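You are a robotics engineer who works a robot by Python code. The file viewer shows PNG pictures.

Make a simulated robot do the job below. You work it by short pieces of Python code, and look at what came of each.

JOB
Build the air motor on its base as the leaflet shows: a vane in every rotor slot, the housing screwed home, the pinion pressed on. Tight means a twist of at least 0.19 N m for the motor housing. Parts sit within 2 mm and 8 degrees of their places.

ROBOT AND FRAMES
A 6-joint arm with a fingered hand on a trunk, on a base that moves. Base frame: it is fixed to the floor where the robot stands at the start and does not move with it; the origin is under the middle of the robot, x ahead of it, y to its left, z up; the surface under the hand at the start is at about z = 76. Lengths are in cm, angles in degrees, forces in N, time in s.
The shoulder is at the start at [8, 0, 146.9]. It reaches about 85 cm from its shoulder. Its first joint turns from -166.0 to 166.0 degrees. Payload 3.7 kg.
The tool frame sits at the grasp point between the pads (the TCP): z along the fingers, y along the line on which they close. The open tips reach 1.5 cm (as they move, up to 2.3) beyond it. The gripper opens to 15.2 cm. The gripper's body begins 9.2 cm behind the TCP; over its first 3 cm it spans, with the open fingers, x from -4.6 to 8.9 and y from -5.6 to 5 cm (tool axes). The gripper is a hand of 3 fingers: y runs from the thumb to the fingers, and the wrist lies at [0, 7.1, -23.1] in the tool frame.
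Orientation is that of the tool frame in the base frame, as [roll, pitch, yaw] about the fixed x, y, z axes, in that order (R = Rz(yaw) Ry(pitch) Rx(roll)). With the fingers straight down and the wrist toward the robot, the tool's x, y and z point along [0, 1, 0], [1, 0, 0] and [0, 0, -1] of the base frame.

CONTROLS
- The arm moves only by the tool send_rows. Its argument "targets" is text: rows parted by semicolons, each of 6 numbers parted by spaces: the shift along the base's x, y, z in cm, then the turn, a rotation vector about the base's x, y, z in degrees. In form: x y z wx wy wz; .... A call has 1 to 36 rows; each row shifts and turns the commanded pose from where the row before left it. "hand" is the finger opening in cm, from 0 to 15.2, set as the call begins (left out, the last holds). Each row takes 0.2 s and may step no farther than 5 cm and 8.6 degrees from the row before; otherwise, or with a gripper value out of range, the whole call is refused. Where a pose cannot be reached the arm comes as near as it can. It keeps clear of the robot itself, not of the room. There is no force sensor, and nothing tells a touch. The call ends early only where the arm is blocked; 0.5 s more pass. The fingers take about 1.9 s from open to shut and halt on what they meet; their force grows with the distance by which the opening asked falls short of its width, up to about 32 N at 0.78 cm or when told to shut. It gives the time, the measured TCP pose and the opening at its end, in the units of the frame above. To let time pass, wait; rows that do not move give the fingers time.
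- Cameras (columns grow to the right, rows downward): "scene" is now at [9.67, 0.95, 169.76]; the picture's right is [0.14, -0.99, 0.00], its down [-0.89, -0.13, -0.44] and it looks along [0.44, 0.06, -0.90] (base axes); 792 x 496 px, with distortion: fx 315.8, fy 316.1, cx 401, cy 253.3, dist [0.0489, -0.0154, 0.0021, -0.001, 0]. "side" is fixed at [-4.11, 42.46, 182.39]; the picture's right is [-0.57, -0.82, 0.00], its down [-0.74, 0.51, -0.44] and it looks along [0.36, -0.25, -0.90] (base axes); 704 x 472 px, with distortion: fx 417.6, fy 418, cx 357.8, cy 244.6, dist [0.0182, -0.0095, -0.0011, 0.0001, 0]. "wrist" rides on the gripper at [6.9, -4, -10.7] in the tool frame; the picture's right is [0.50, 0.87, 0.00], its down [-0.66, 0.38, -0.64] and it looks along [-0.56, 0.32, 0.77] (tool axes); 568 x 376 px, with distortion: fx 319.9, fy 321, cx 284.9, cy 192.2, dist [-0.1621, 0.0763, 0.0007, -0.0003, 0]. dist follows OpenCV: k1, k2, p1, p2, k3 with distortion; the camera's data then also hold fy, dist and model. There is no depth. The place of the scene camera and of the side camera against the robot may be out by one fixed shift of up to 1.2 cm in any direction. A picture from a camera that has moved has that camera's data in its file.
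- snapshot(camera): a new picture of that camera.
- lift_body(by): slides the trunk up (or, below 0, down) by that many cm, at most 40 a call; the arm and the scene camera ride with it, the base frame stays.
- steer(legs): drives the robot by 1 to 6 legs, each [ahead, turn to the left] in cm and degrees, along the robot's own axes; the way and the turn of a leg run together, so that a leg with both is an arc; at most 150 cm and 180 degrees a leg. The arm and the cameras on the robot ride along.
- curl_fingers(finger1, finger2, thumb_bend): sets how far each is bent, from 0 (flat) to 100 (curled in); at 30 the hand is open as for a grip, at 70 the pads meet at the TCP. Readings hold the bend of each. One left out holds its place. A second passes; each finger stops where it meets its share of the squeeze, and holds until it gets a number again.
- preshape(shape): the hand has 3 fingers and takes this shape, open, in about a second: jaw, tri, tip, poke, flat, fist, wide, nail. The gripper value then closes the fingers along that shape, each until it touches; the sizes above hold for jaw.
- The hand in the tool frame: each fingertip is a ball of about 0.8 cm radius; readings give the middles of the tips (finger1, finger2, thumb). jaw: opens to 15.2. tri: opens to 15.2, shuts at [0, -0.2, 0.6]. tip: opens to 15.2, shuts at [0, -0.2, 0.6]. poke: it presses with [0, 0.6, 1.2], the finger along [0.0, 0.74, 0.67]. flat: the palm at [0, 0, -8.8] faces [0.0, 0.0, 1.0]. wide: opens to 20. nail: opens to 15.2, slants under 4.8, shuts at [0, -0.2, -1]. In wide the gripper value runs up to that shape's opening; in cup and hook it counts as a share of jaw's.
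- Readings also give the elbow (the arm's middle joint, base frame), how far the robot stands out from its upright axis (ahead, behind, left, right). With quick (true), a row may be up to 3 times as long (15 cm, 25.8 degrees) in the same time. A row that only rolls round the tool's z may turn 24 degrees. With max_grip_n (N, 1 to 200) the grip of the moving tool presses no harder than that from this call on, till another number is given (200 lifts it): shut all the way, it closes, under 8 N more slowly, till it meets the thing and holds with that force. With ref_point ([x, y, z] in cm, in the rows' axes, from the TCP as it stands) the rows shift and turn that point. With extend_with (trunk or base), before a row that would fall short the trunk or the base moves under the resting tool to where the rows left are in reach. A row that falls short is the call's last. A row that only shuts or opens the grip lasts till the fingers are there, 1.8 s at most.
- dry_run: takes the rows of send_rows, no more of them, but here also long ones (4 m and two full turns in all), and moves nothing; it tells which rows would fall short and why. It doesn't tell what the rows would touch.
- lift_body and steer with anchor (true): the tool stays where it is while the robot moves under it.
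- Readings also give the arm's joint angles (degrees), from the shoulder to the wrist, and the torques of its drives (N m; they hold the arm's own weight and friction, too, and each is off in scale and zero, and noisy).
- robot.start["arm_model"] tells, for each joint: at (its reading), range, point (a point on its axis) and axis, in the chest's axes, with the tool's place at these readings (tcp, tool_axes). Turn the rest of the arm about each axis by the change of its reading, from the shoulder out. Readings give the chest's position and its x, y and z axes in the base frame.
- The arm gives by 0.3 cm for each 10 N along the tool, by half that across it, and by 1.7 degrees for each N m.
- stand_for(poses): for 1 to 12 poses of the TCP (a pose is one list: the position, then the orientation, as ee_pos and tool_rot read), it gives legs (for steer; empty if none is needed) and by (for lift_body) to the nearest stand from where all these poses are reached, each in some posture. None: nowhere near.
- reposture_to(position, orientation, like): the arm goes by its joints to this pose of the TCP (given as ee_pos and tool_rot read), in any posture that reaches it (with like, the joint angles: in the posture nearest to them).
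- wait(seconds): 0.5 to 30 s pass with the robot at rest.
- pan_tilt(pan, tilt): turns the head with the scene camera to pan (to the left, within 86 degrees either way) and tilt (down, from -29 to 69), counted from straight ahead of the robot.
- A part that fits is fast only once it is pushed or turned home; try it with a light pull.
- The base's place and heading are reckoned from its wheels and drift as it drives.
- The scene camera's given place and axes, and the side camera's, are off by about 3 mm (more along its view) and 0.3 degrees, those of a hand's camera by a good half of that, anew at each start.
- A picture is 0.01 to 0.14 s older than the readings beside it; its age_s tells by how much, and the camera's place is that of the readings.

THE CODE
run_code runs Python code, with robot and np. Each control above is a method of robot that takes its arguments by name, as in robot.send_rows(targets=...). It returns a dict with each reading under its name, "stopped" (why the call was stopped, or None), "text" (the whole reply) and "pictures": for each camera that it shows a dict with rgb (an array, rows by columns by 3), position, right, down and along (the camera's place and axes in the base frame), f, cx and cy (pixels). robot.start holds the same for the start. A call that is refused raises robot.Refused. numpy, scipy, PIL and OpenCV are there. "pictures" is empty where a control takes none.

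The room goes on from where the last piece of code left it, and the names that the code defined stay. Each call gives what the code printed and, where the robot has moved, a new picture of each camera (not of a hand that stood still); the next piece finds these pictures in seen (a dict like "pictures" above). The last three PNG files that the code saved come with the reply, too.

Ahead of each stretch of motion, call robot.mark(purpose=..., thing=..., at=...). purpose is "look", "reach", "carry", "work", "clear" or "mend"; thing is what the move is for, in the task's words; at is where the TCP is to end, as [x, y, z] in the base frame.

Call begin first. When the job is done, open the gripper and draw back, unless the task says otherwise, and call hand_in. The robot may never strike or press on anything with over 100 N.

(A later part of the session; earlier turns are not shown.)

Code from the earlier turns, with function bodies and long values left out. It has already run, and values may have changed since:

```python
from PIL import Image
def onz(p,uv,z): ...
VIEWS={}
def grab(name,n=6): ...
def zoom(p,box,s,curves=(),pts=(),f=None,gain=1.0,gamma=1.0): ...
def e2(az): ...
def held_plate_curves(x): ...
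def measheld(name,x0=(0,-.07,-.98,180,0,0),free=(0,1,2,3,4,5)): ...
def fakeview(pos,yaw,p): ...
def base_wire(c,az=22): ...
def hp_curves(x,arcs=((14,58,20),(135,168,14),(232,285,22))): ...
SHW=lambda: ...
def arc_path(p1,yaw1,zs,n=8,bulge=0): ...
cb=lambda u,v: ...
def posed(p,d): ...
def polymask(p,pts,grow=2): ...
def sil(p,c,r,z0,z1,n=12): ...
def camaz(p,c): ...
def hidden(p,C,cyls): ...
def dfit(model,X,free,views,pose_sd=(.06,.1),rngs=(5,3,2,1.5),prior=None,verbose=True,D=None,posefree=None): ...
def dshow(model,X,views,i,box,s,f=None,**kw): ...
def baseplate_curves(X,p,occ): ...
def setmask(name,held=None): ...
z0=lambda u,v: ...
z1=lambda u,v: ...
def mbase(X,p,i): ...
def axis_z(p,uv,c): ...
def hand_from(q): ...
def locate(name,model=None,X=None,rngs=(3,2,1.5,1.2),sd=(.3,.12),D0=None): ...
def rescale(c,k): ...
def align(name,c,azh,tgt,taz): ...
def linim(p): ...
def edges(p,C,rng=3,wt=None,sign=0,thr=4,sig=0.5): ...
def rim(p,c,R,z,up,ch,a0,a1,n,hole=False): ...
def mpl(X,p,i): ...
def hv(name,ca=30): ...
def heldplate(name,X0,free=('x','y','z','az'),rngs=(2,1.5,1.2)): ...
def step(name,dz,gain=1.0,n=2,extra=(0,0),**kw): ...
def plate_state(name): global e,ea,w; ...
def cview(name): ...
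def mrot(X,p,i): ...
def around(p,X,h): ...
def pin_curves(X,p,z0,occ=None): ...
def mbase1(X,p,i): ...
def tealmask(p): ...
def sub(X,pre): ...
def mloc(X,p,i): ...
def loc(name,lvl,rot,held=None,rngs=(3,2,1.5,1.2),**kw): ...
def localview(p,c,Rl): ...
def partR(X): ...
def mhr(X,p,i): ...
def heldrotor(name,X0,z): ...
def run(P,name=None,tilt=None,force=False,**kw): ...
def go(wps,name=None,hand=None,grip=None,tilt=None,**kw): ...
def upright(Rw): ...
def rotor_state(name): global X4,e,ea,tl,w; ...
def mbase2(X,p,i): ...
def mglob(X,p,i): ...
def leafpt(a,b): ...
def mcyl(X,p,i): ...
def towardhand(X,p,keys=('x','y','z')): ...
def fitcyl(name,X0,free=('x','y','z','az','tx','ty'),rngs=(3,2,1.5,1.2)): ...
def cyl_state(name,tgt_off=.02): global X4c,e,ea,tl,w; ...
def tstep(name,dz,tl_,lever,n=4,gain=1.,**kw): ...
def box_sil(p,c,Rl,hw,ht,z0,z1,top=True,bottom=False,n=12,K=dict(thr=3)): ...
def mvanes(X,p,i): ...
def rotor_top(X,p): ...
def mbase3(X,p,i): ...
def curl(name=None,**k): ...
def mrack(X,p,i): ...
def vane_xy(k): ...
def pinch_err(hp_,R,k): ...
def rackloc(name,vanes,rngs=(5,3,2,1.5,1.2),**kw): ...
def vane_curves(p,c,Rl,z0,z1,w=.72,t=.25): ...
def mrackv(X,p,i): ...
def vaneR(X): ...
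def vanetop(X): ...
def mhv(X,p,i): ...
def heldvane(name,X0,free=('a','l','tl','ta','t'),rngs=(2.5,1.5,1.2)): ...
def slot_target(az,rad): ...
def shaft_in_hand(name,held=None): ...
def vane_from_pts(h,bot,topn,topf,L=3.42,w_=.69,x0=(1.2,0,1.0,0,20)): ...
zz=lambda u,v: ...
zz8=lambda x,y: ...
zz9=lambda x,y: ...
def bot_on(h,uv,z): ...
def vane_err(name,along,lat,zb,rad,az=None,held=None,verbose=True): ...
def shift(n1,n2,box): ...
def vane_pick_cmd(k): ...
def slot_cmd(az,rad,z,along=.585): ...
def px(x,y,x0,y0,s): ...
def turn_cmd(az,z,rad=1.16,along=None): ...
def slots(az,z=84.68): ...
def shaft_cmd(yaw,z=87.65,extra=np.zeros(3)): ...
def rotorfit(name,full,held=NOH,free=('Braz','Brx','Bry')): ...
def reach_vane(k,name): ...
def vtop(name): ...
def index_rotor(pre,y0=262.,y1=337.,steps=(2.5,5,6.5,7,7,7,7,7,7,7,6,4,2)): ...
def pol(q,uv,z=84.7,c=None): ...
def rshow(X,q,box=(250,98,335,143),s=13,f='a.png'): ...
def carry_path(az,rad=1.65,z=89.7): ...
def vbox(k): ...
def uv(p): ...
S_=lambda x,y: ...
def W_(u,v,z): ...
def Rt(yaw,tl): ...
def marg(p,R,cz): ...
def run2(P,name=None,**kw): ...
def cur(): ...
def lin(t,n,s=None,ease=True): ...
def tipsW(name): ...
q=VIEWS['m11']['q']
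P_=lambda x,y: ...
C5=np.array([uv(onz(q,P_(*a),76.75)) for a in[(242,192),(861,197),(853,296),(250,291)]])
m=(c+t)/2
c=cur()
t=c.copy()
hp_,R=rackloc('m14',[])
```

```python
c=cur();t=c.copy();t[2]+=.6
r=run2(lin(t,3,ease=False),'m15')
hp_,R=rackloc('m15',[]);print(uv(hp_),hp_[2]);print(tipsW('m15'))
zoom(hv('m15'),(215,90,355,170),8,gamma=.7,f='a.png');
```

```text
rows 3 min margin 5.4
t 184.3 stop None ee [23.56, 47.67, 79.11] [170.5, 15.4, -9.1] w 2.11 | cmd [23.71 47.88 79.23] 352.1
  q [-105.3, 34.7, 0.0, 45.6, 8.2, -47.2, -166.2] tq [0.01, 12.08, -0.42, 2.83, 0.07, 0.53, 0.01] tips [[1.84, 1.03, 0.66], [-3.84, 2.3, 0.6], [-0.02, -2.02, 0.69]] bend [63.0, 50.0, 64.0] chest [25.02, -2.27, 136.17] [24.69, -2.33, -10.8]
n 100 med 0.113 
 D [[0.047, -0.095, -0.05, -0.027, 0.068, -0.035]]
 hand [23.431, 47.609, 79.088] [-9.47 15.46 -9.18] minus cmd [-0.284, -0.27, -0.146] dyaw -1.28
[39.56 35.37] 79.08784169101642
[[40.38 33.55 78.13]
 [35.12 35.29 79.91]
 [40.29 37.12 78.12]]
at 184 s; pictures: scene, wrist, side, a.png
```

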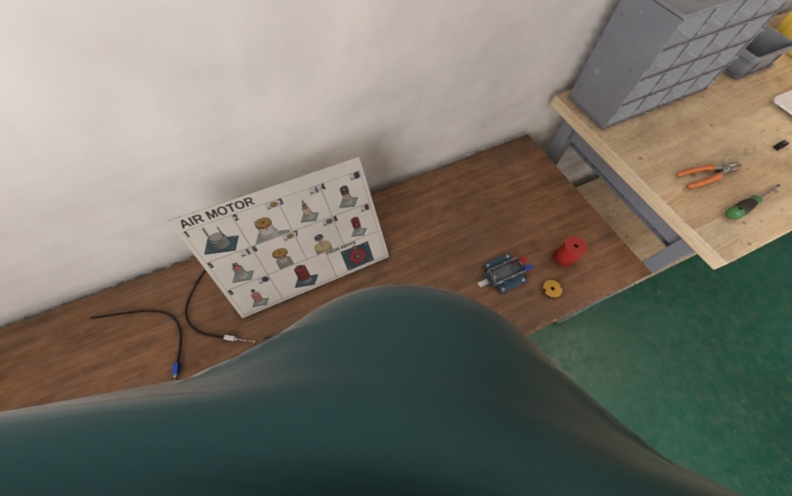

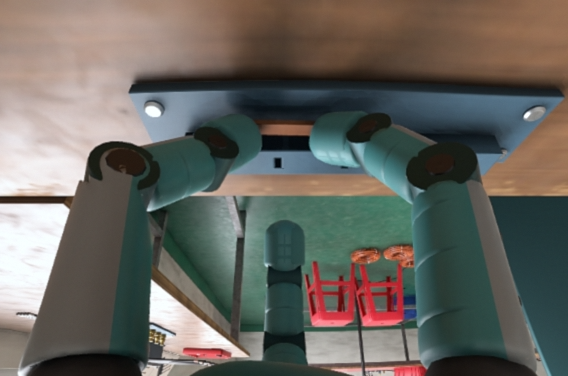

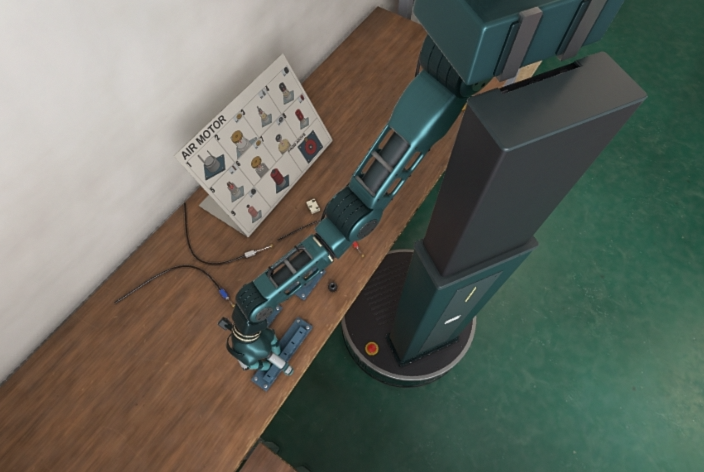

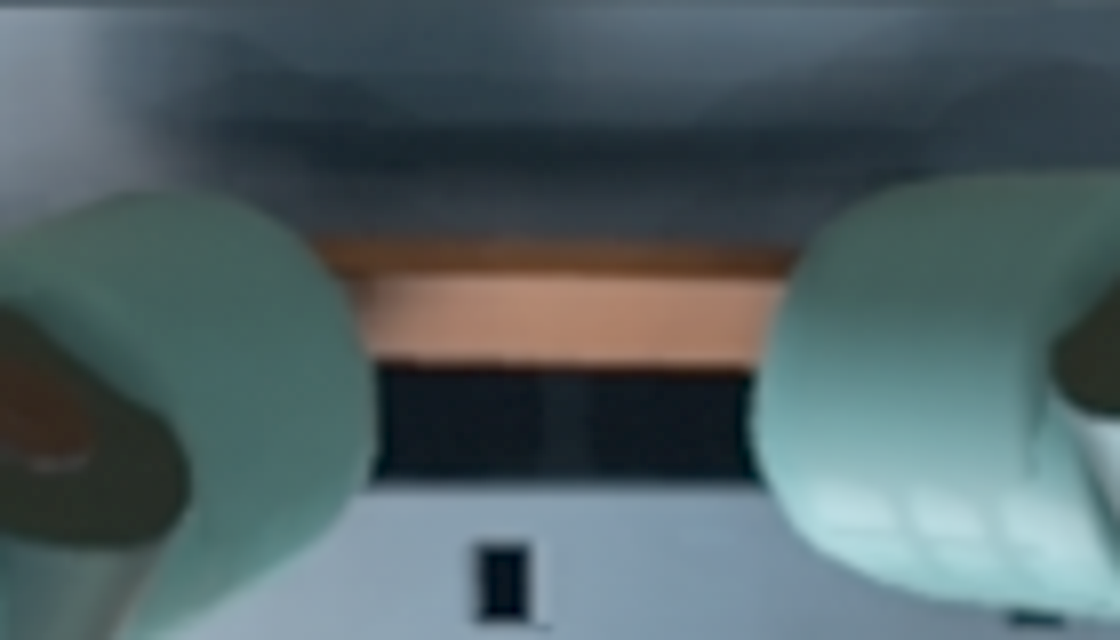

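```python
OFF=np.array([-.30,-.25,-.12])
def vpose(u,v,zb,yaw): return np.r_[W_(u,v,zb+2.08)-e2(yaw+30)[0]*.78-OFF,yaw,18]
c=cur();print(vpose(40.34,35.33,77.0,352.1),c)
A=vpose(40.2,35.3,78.1,352.1);B=vpose(37.82,30.9,78.05,262)
f=np.cumsum([2,4.5,6.5,7.5,7.5,7.5,7.5,7.5,7.5,7.5,7.5,7,5.5,3.5,1.5]);f/=f[-1]
P=[c+(A-c)*.45,c+(A-c)*.9]+[vpose(40.2+(37.82-40.2)*min(1,g*1.3),35.3+(30.9-35.3)*g,78.1,352.1-90.1*g) for g in f]
r=run2(P,'m16')
hp_,R=rackloc('m16',[]);print(uv(hp_),hp_[2]);print(tipsW('m16'))
zoom(hv('m16'),(215,70,355,190),8,gamma=.7,f='a.png');
```

```text
[ 23.75  47.83  79.2  352.1   18.  ] [ 23.71  47.88  79.23 352.1   18.  ]
rows 17 min margin 6.0
t 188.1 stop None ee [23.35, 43.72, 80.24] [170.9, 15.5, -99.3] w 2.11 | cmd [23.5  43.79 80.3 ] 262.0
  q [-119.3, 25.2, 0.0, 64.7, -34.0, -91.9, -58.6] tq [-0.67, 10.81, -0.36, 2.62, -0.47, -0.01, 0.01] tips [[1.84, 1.03, 0.66], [-3.84, 2.3, 0.6], [-0.02, -2.02, 0.69]] bend [63.0, 50.0, 64.0] chest [25.02, -2.26, 136.17] [24.69, -2.33, -10.8]
n 116 med 0.172 
 D [[0.05, 0.172, -0.178, 0.06, -0.062, -0.021]]
 hand [23.174, 43.7, 80.104] [ -9.27  15.6  -99.37] minus cmd [-0.325, -0.091, -0.196] dyaw -1.37
[37.86 31.84] 80.10441736247276
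[[36.04 31.02 79.14]
 [37.79 36.28 80.92]
 [39.62 31.1  79.14]]
at 188 s; pictures: scene, wrist, side, a.png
```

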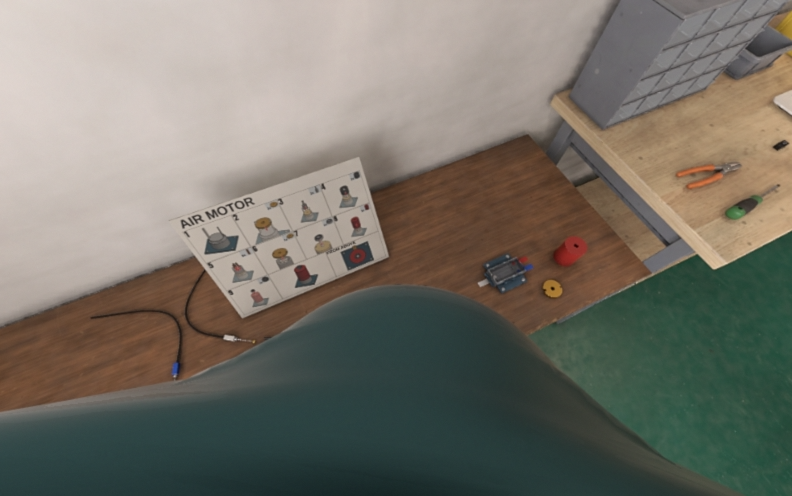

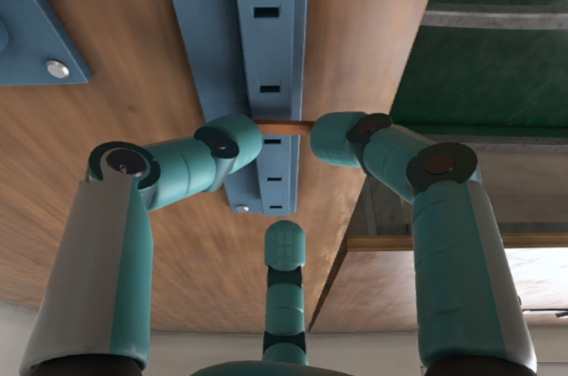

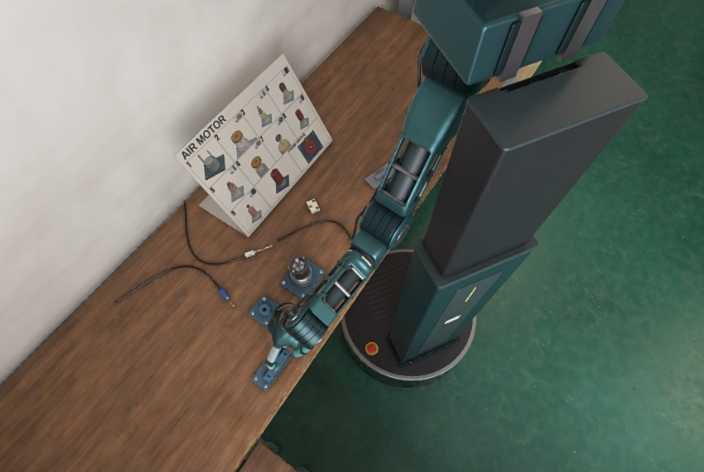

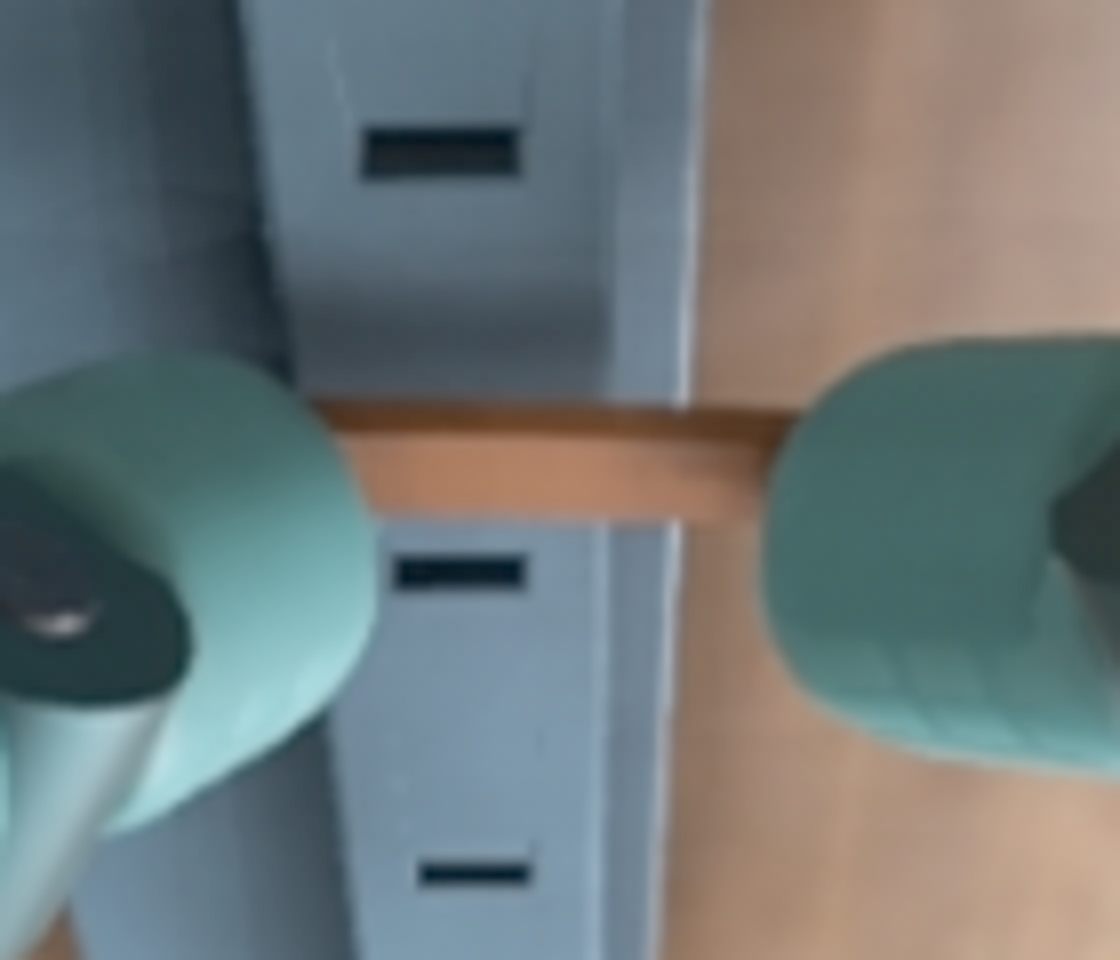

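```python
c=cur();t=c.copy();t[:3]+=W_(.05,-.05,-.37)
r=run2(lin(t,2),'m17')
hp_,R=rackloc('m17',[]);print(uv(hp_),hp_[2]);print(tipsW('m17'))
zoom(hv('m17'),(215,90,355,170),8,gamma=.7,f='a.png');
```

```text
rows 2 min margin 23.6
t 189.0 stop None ee [23.4, 43.59, 79.94] [170.6, 15.4, -99.3] w 2.11 | cmd [23.56 43.76 79.93] 262.0
  q [-119.2, 25.2, 0.0, 64.1, -34.0, -91.2, -58.4] tq [-0.2, 10.37, -0.28, 2.41, -0.5, 0.19, 0.02] tips [[1.84, 1.03, 0.66], [-3.84, 2.3, 0.6], [-0.02, -2.02, 0.69]] bend [63.0, 50.0, 64.0] chest [25.02, -2.27, 136.17] [24.69, -2.33, -10.8]
n 113 med 0.211 
 D [[-0.013, 0.034, -0.153, 0.054, -0.073, -0.055]]
 hand [23.238, 43.628, 79.758] [ -9.33  15.55 -99.25] minus cmd [-0.326, -0.135, -0.172] dyaw -1.25
[37.89 31.75] 79.75815058304597
[[36.08 30.92 78.8 ]
 [37.82 36.19 80.58]
 [39.65 31.02 78.79]]
at 189 s; pictures: scene, wrist, side, a.png
```

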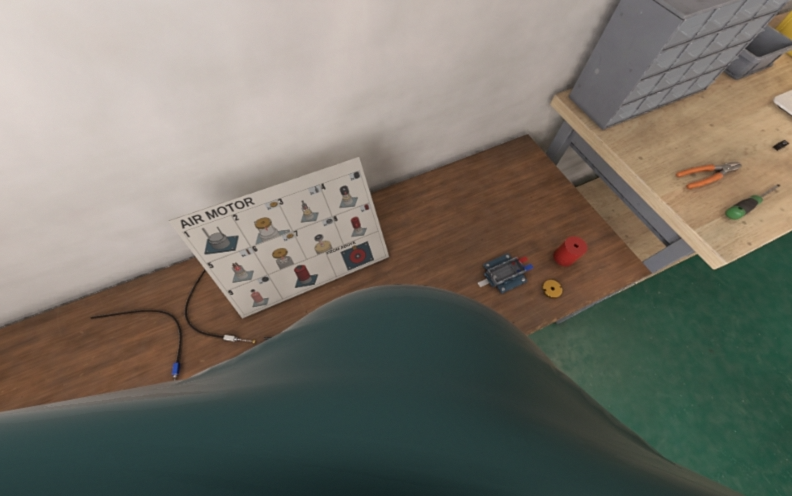

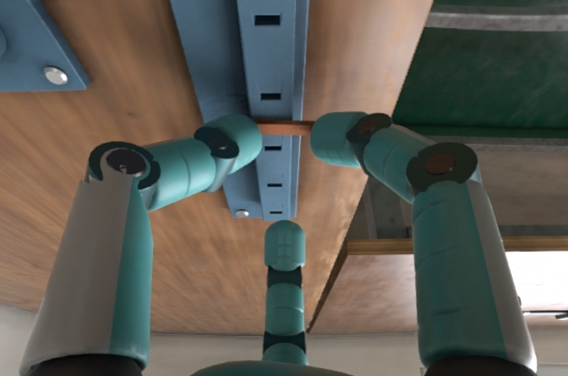

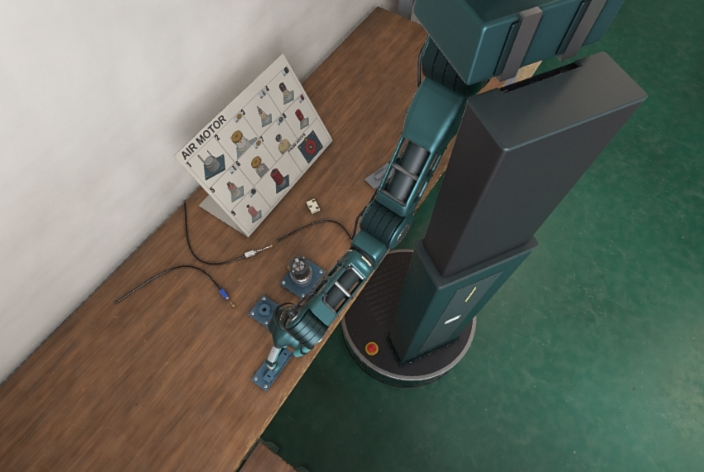

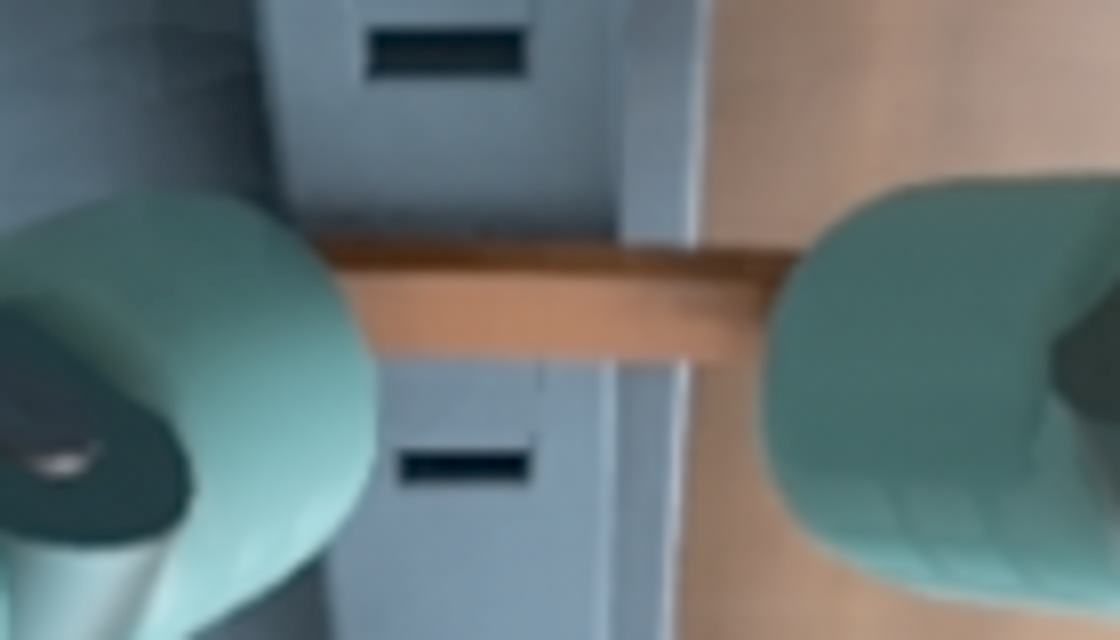

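```python
r=curl('m18',finger1=60,thumb_bend=60)
grab('m18',12)
hp_,R=rackloc('m18',[]);print(uv(hp_),hp_[2]);print(tipsW('m18'))
zoom(hv('m18'),(215,90,355,170),8,gamma=.7,f='a.png');
```

```text
t 190.1 stop None ee [23.4, 43.62, 79.92] [170.6, 15.3, -99.3] w 3.13 | cmd [23.56 43.76 79.93] 262.0
  q [-119.2, 25.2, 0.0, 63.9, -34.0, -91.1, -58.4] tq [-0.23, 10.35, -0.37, 2.77, -0.53, 0.11, 0.0] tips [[2.35, 1.34, 0.7], [-3.84, 2.3, 0.6], [0.02, -2.71, 0.57]] bend [60.0, 50.0, 60.0] chest [25.02, -2.27, 136.17] [24.69, -2.33, -10.8]
n 120 med 0.192 
 D [[-0.005, -0.002, -0.13, 0.061, -0.077, -0.059]]
 hand [23.248, 43.62, 79.758] [ -9.32  15.54 -99.25] minus cmd [-0.316, -0.143, -0.172] dyaw -1.25
[37.9  31.73] 79.75758290986298
[[35.56 30.65 78.67]
 [37.82 36.18 80.57]
 [40.23 30.61 78.79]]
at 190 s; pictures: scene, wrist, side, a.png
```

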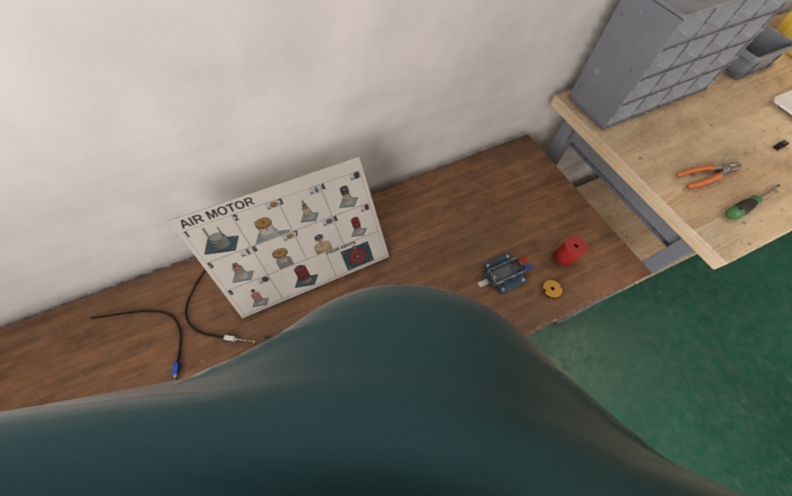

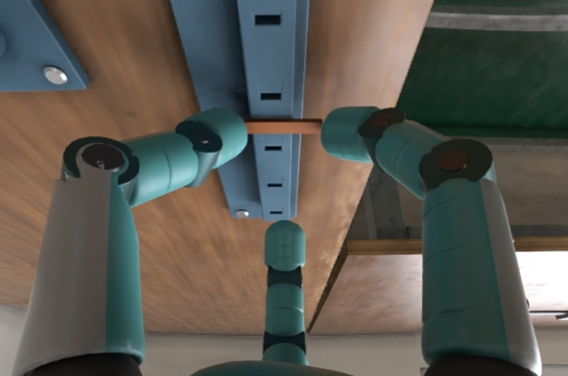

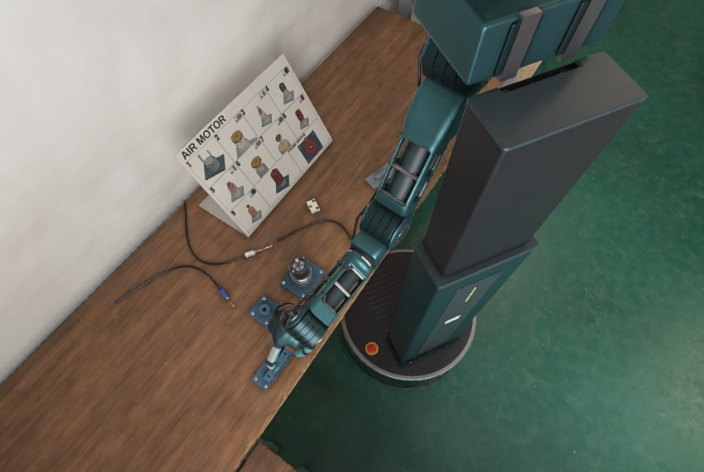

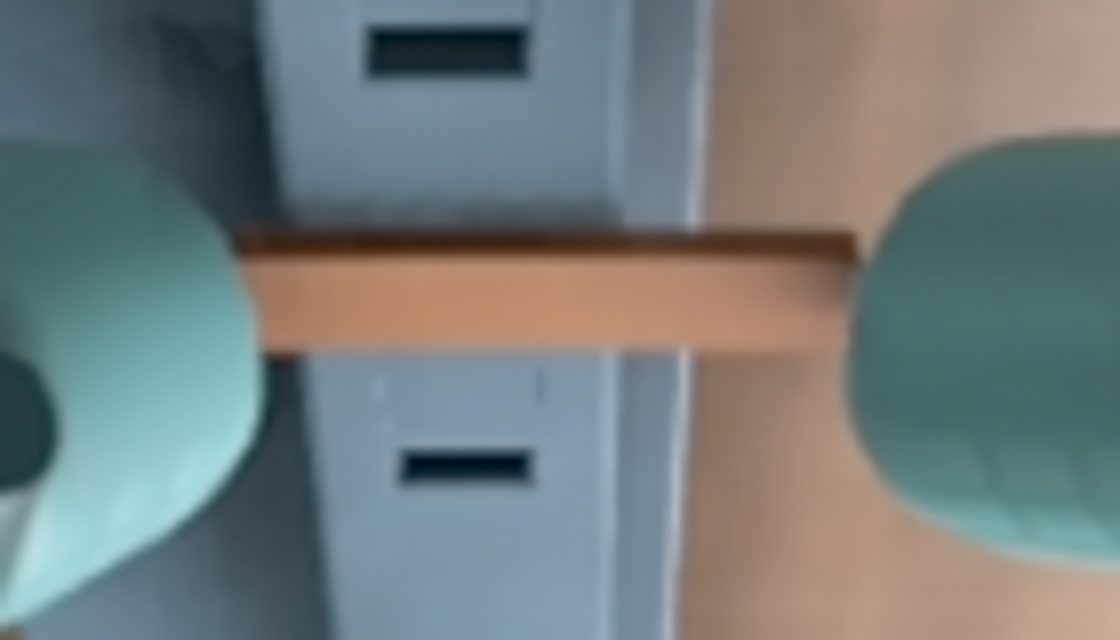

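```python
q=VIEWS['m18']['q'];P_=lambda x,y:px(x,y,215,90,8)
print([uv(onz(q,P_(*a),77.95)).round(2) for a in[(858,258),(845,351),(260,256),(275,351)]],[uv(onz(q,P_(*a),77.67)).round(2) for a in[(622,228),(290,215),(367,27),(528,27),(367,79),(528,77)]])
VV=30.87
c=cur();A=c.copy();A[:3]+=W_(.08,0,1.6)
OFF=np.array([-.30,-.18,-.10])
B=np.r_[W_(35.85,VV,80.4)-OFF,352.1,0];A2=A.copy();A2[2]+=.3
P=np.vstack([c+(A-c)*.35,A,lin(B+[0,0,.8,0,0],13,s=A2)[:-1],B]);P[-3:,2]=B[2]+np.array([.7,.35,0])
r=run2(P,None,max_grip_n=12)
r=curl('m19',finger1=66,thumb_bend=66);grab('m19',12)
hp_,R=rackloc('m19',[]);print(uv(hp_),hp_[2]);print(tipsW('m19'))
zoom(hv('m19'),(235,80,335,180),11,gamma=.7,f='a.png');
```

```text
[array([36.35, 30.5 ]), array([36.35, 31.22]), array([39.48, 30.49]), array([39.46, 31.22])] [array([37.58, 30.57]), array([39.33, 30.47]), array([38.85, 29.19]), array([38.06, 29.2 ]), array([38.87, 29.53]), array([38.07, 29.52])]
rows 15 min margin 21.0
t 193.6 stop None ee [21.64, 42.12, 80.43] [179.7, -0.1, -7.9] w 3.23 | cmd [21.97 42.23 80.5 ] 352.1
  q [-118.3, 19.2, 0.0, 75.0, -18.6, -58.6, -150.2] tq [-0.25, 9.46, -0.6, 3.04, -0.35, 0.79, -0.05] tips [[2.42, 1.42, 0.68], [-3.84, 2.3, 0.6], [0.02, -2.71, 0.57]] bend [60.0, 50.0, 60.0] chest [25.03, -2.27, 136.17] [24.69, -2.33, -10.8]
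t 194.4 stop None ee [21.64, 42.12, 80.42] [179.7, -0.1, -8.0] w 1.39 | cmd [21.97 42.23 80.5 ] 352.1
  q [-118.2, 19.1, 0.0, 75.0, -18.6, -58.6, -150.1] tq [-0.26, 9.67, -0.43, 3.08, -0.27, 0.71, -0.02] tips [[1.39, 0.86, 0.63], [-3.84, 2.3, 0.6], [0.04, -1.62, 0.72]] bend [65.0, 50.0, 66.0] chest [25.02, -2.26, 136.17] [24.69, -2.33, -10.8]
n 140 med 0.148 
 D [[0.097, 0.087, -0.162, 0.008, 0.053, -0.012]]
 hand [21.594, 41.986, 80.238] [-0.28  0.08 -8.05] minus cmd [-0.381, -0.246, -0.262] dyaw -0.15
[35.75 30.84] 80.23798044723729
[[36.52 29.4  79.61]
 [31.27 30.77 79.65]
 [36.59 32.22 79.51]]
at 194 s; pictures: scene, wrist, side, a.png
```

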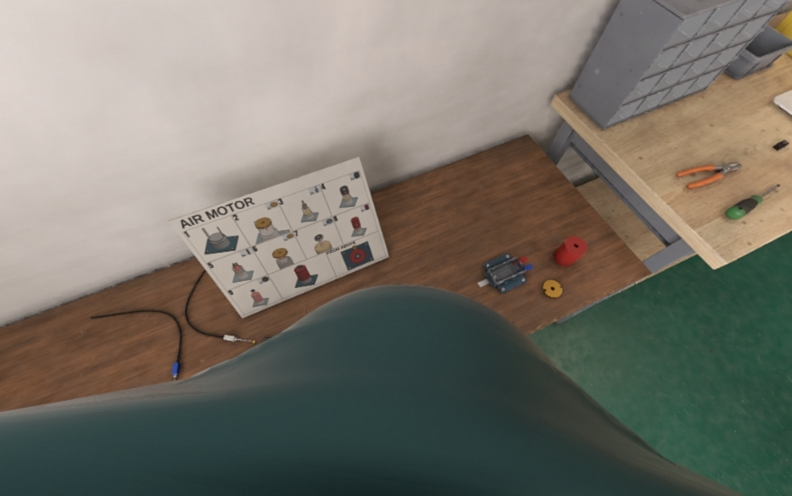

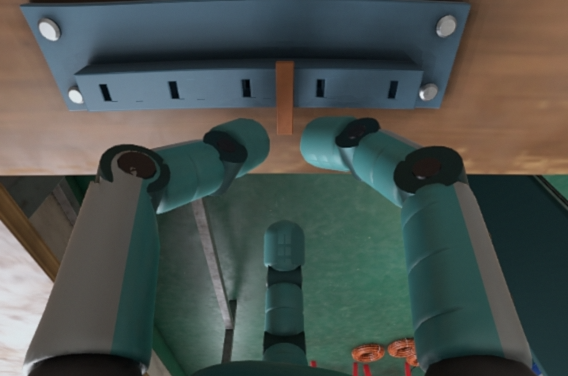

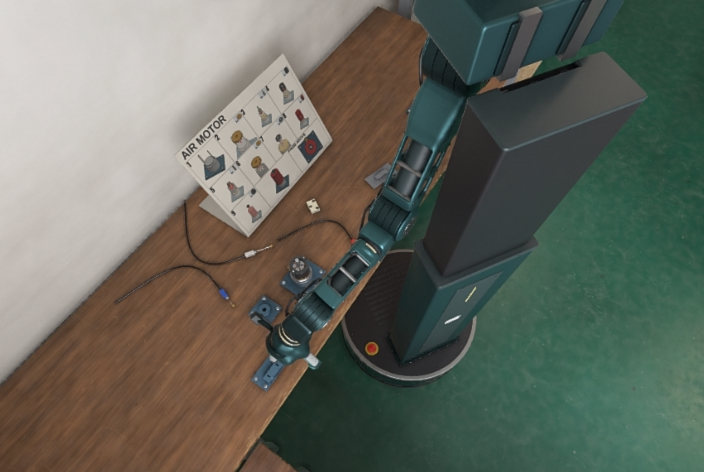

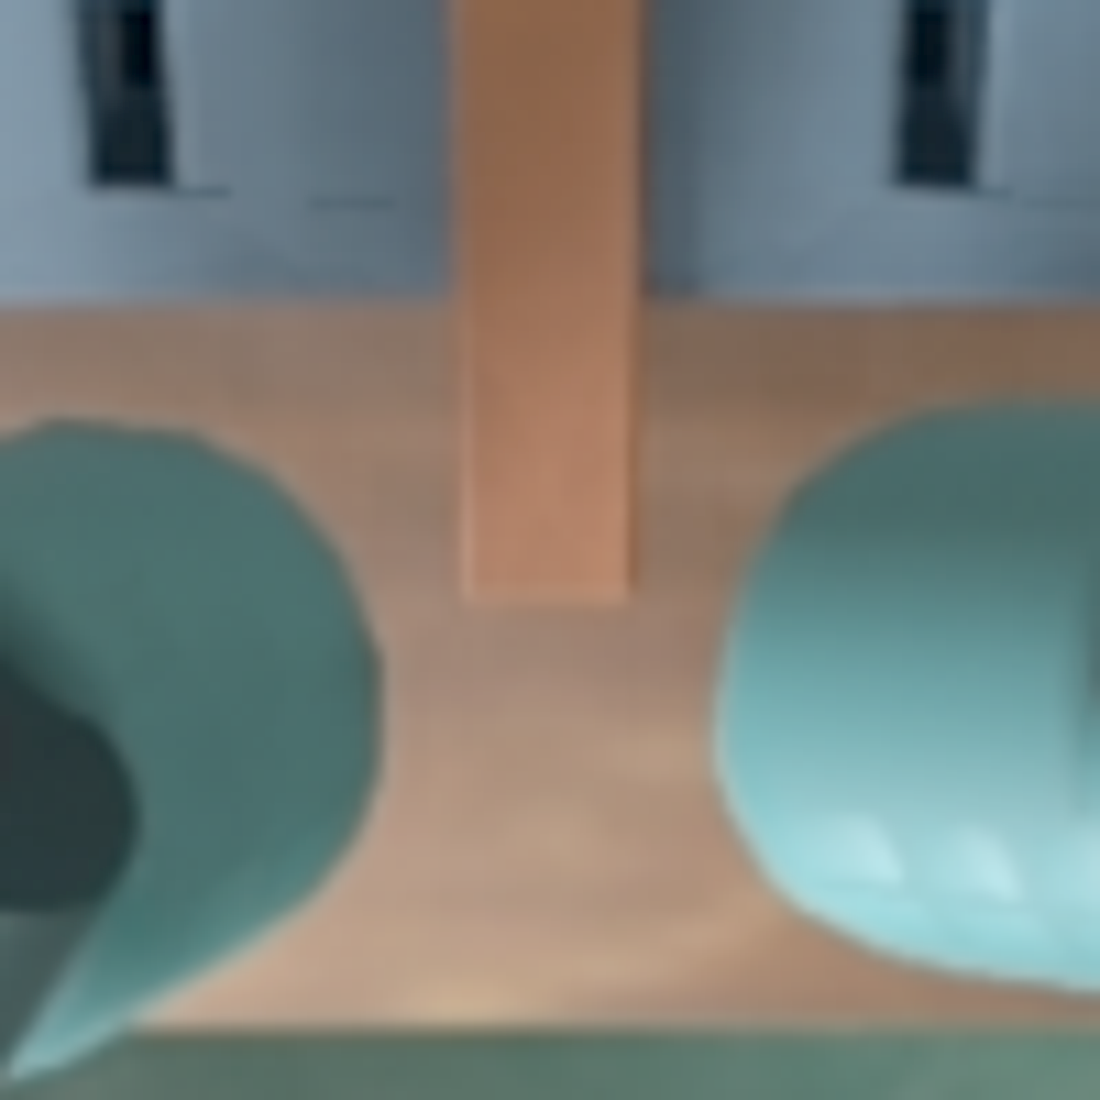

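```python
q=VIEWS['m19']['q'];P_=lambda x,y:px(x,y,235,80,11)
print([uv(onz(q,P_(*a),77.95)).round(2) for a in[(462,603),(636,603)]],uv(onz(q,P_(800,303),77.67)))
c=cur();t=c.copy();t[:3]+=W_(35.97,30.86,78.46)-hp_
P=lin(t,3,ease=False);P[0,:2]=(c[:2]+2*t[:2])/3;P[1:,:2]=t[:2]
r=run2(P,'m20')
hp_,R=rackloc('m20',[]);print(uv(hp_),hp_[2]);print(tipsW('m20'))
print('thumb',shift('m19','m20',(215,135,250,165)),'f1',shift('m19','m20',(335,118,380,148)))
zoom(hv('m20'),(235,70,335,180),10,gamma=.7,f='a.png');
```

```text
[array([36.33, 31.22]), array([36.32, 30.49])] [37.56 29.83]
rows 3 min margin 21.7
t 195.3 stop None ee [21.86, 42.17, 78.71] [179.7, -0.1, -8.0] w 1.18 | cmd [22.17 42.33 78.72] 352.1
  q [-118.0, 19.6, 0.0, 70.6, -19.3, -54.8, -148.9] tq [-0.04, 8.82, -0.55, 3.02, -0.63, 0.6, -0.08] tips [[1.37, 0.78, 0.6], [-3.84, 2.3, 0.6], [0.03, -1.56, 0.63]] bend [66.0, 50.0, 66.0] chest [24.99, -2.31, 136.17] [24.69, -2.33, -10.8]
n 139 med 0.212 
 D [[0.02, 0.098, -0.142, 0.066, 0.079, 0.084]]
 hand [21.73, 42.123, 78.553] [-0.35  0.09 -8.11] minus cmd [-0.442, -0.21, -0.169] dyaw -0.21
[35.93 30.92] 78.55340165268618
[[36.72 29.55 77.96]
 [31.45 30.85 77.97]
 [36.73 32.25 77.91]]
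thumb (array([1.75, 1.4 ]), 0.99) f1 (array([-2.95,  1.45]), 0.94)
at 195 s; pictures: scene, wrist, side, a.png
```

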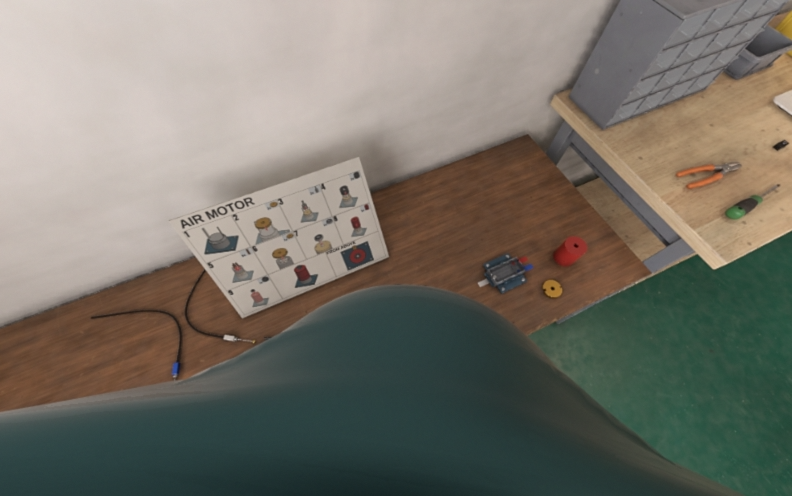

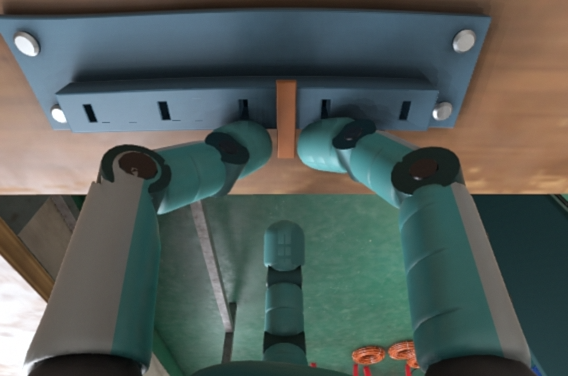

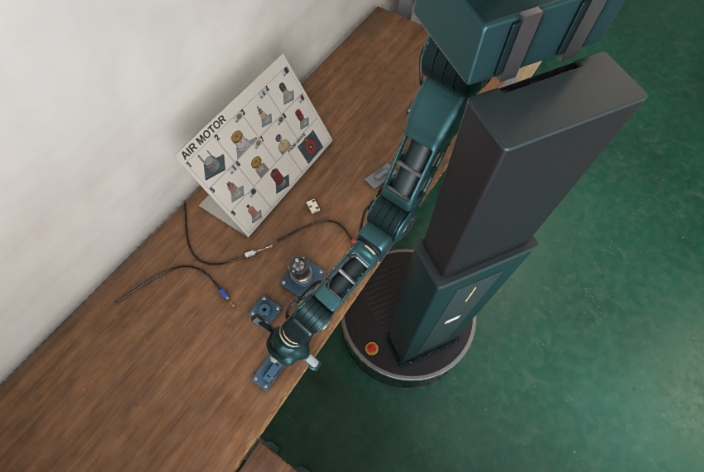

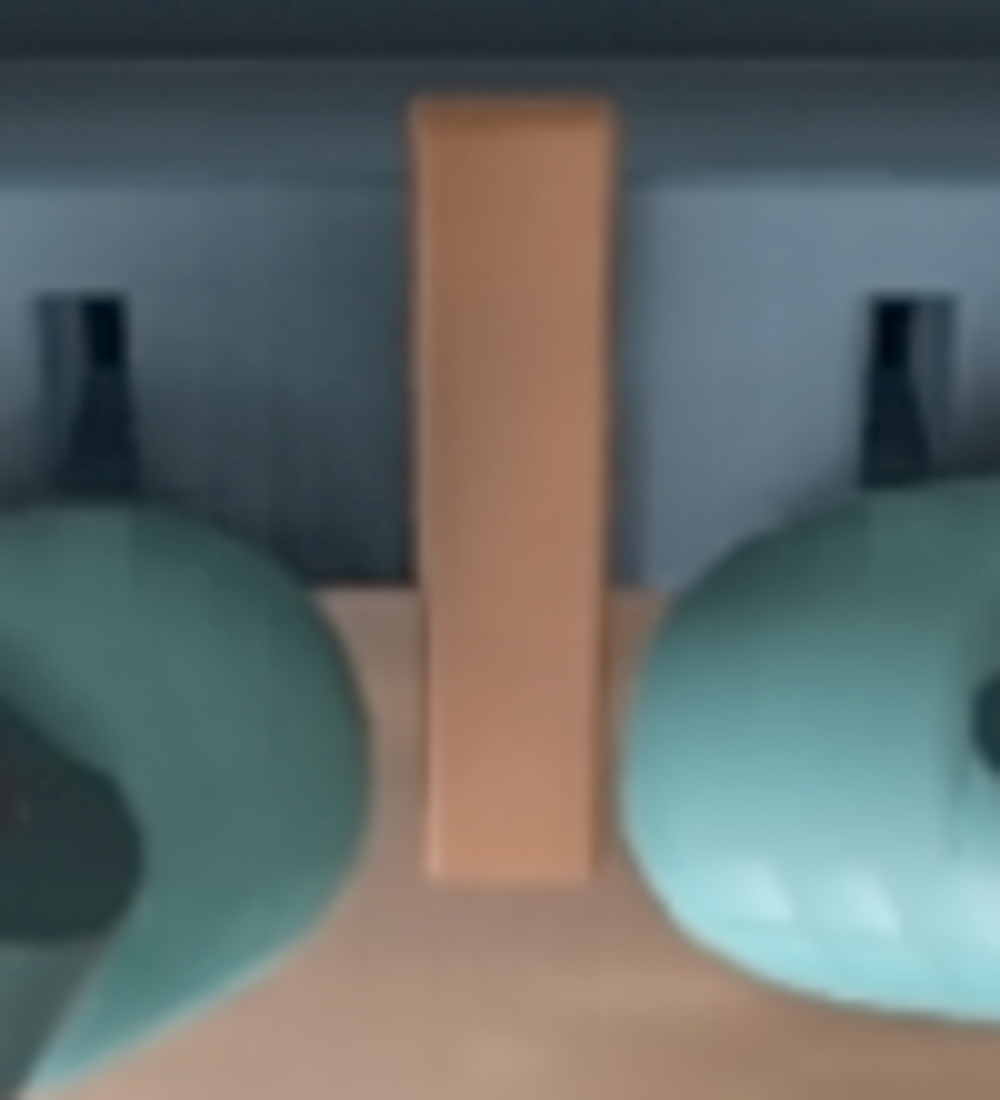

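```python
c=cur();t=c.copy();t[:3]+=W_(-.04,-.04,-.15)
r=run2([t],'m21')
hp_,R=rackloc('m21',[]);print(uv(hp_),hp_[2]);print(tipsW('m21'))
if hp_[2]<78.5:
    r=curl('m22',finger1=69,thumb_bend=69)
    hp_,R=rackloc('m22',[]);print(uv(hp_),hp_[2]);print(tipsW('m22'))
    Image.fromarray(np.hstack([zoom(hv(n),(255,70,315,180),9,gamma=.7) for n in('m21','m22')])).save('a.png')
```

```text
rows 1 min margin 22.8
t 196.0 stop None ee [21.98, 42.05, 78.54] [179.7, -0.1, -8.0] w 1.28 | cmd [22.15 42.28 78.57] 352.1
  q [-118.0, 19.3, 0.0, 70.7, -19.3, -54.6, -148.8] tq [0.41, 8.85, -0.38, 3.02, -0.83, 0.39, -0.2] tips [[1.41, 0.83, 0.55], [-3.84, 2.3, 0.6], [0.02, -1.59, 0.56]] bend [66.0, 50.0, 65.0] chest [25.04, -2.3, 136.16] [24.68, -2.33, -10.8]
n 131 med 0.212 
 D [[0.147, 0.102, -0.117, 0.041, 0.069, -0.049]]
 hand [21.749, 41.947, 78.379] [-0.18  0.11 -8.1 ] minus cmd [-0.401, -0.334, -0.193] dyaw -0.20
[35.88 30.75] 78.37917975913967
[[36.68 29.32 77.83]
 [31.4  30.68 77.79]
 [36.69 32.11 77.81]]
t 197.3 stop None ee [21.98, 42.05, 78.46] [179.7, 0.0, -8.1] w 0.57 | cmd [22.15 42.28 78.57] 352.1
  q [-117.9, 19.3, 0.0, 70.6, -19.4, -54.6, -148.8] tq [0.0, 9.23, -0.48, 3.09, -0.32, 0.8, -0.08] tips [[0.9, 0.55, 0.72], [-3.84, 2.3, 0.6], [0.04, -1.39, 0.58]] bend [69.0, 50.0, 67.0] chest [24.91, -2.29, 136.12] [24.69, -2.33, -10.8]
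n 136 med 0.193 
 D [[0.144, -0.024, -0.216, 0.044, 0.04, -0.029]]
 hand [21.863, 41.979, 78.355] [-0.36  0.04 -8.13] minus cmd [-0.287, -0.302, -0.217] dyaw -0.23
[36.   30.73] 78.35452891343087
[[36.5  29.8  77.64]
 [31.52 30.67 77.77]
 [36.73 31.91 77.77]]
at 197 s; pictures: scene, wrist, side, a.png
```

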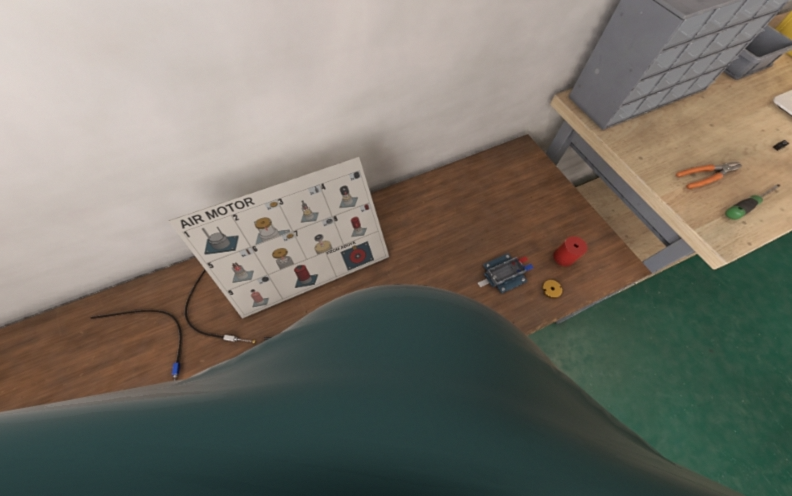

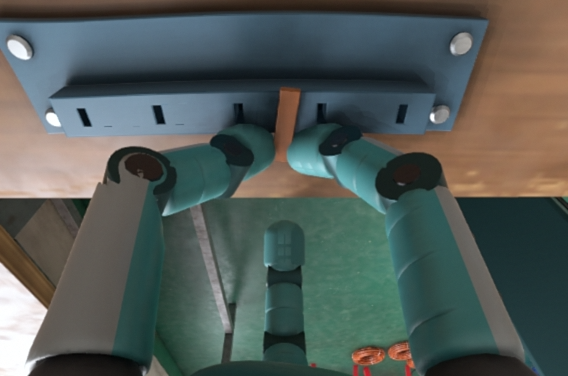

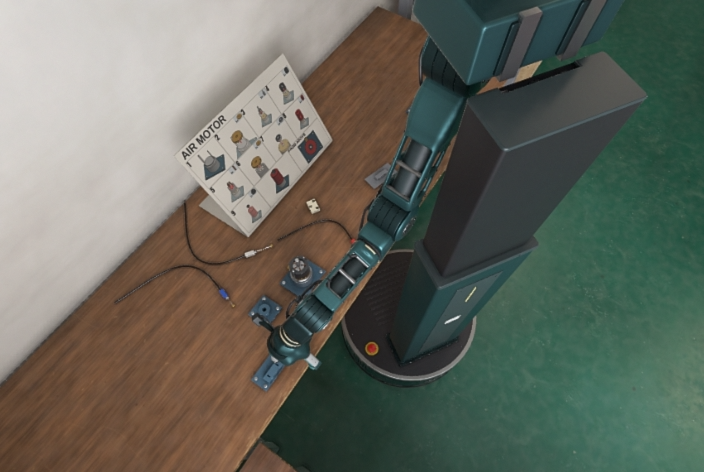

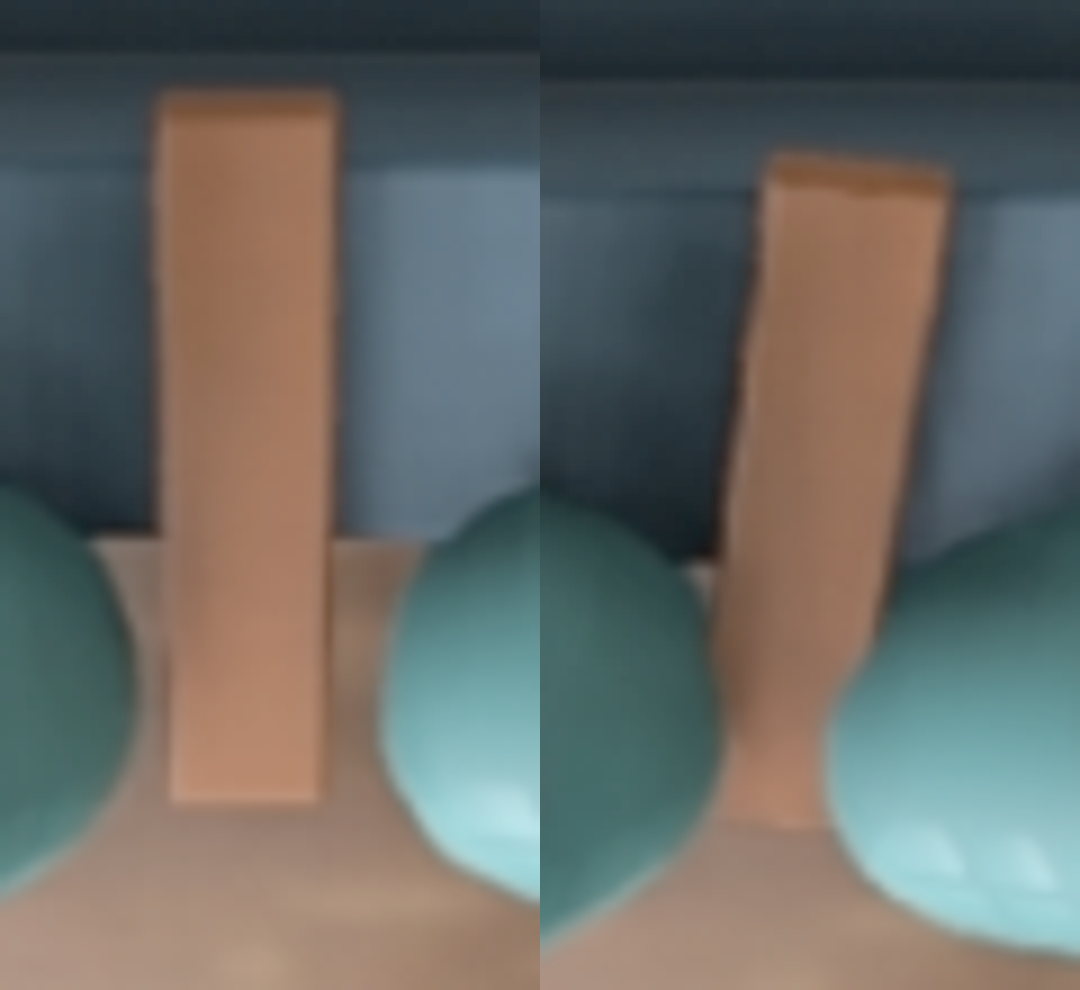

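```python
c=cur();t=c.copy();t[:3]+=W_(-.08,0,.55)
r=run2(lin(t,2),'m23')
hp_,R=rackloc('m23',[]);print(uv(hp_),hp_[2]);print(tipsW('m23'))
Image.fromarray(np.hstack([zoom(hv(n),(255,70,315,180),9,gamma=.7) for n in('m22','m23')])).save('a.png')
```

```text
rows 2 min margin 22.2
t 198.0 stop None ee [21.84, 42.06, 79.11] [179.7, 0.0, -8.1] w 0.6 | cmd [22.08 42.25 79.12] 352.1
  q [-118.0, 19.3, 0.0, 72.0, -19.1, -55.8, -149.2] tq [-0.31, 10.08, -0.49, 3.28, -0.24, 0.58, -0.05] tips [[0.78, 0.54, 0.64], [-3.84, 2.3, 0.6], [0.04, -1.39, 0.58]] bend [69.0, 50.0, 66.0] chest [24.89, -2.31, 136.13] [24.69, -2.33, -10.8]
n 146 med 0.188 
 D [[0.063, -0.001, -0.102, 0.009, 0.042, -0.044]]
 hand [21.744, 41.983, 78.914] [-0.35  0.09 -8.09] minus cmd [-0.332, -0.268, -0.208] dyaw -0.19
[35.89 30.78] 78.91385835952877
[[36.29 29.92 78.28]
 [31.41 30.71 78.33]
 [36.62 31.96 78.33]]
at 198 s; pictures: scene, wrist, side, a.png
```

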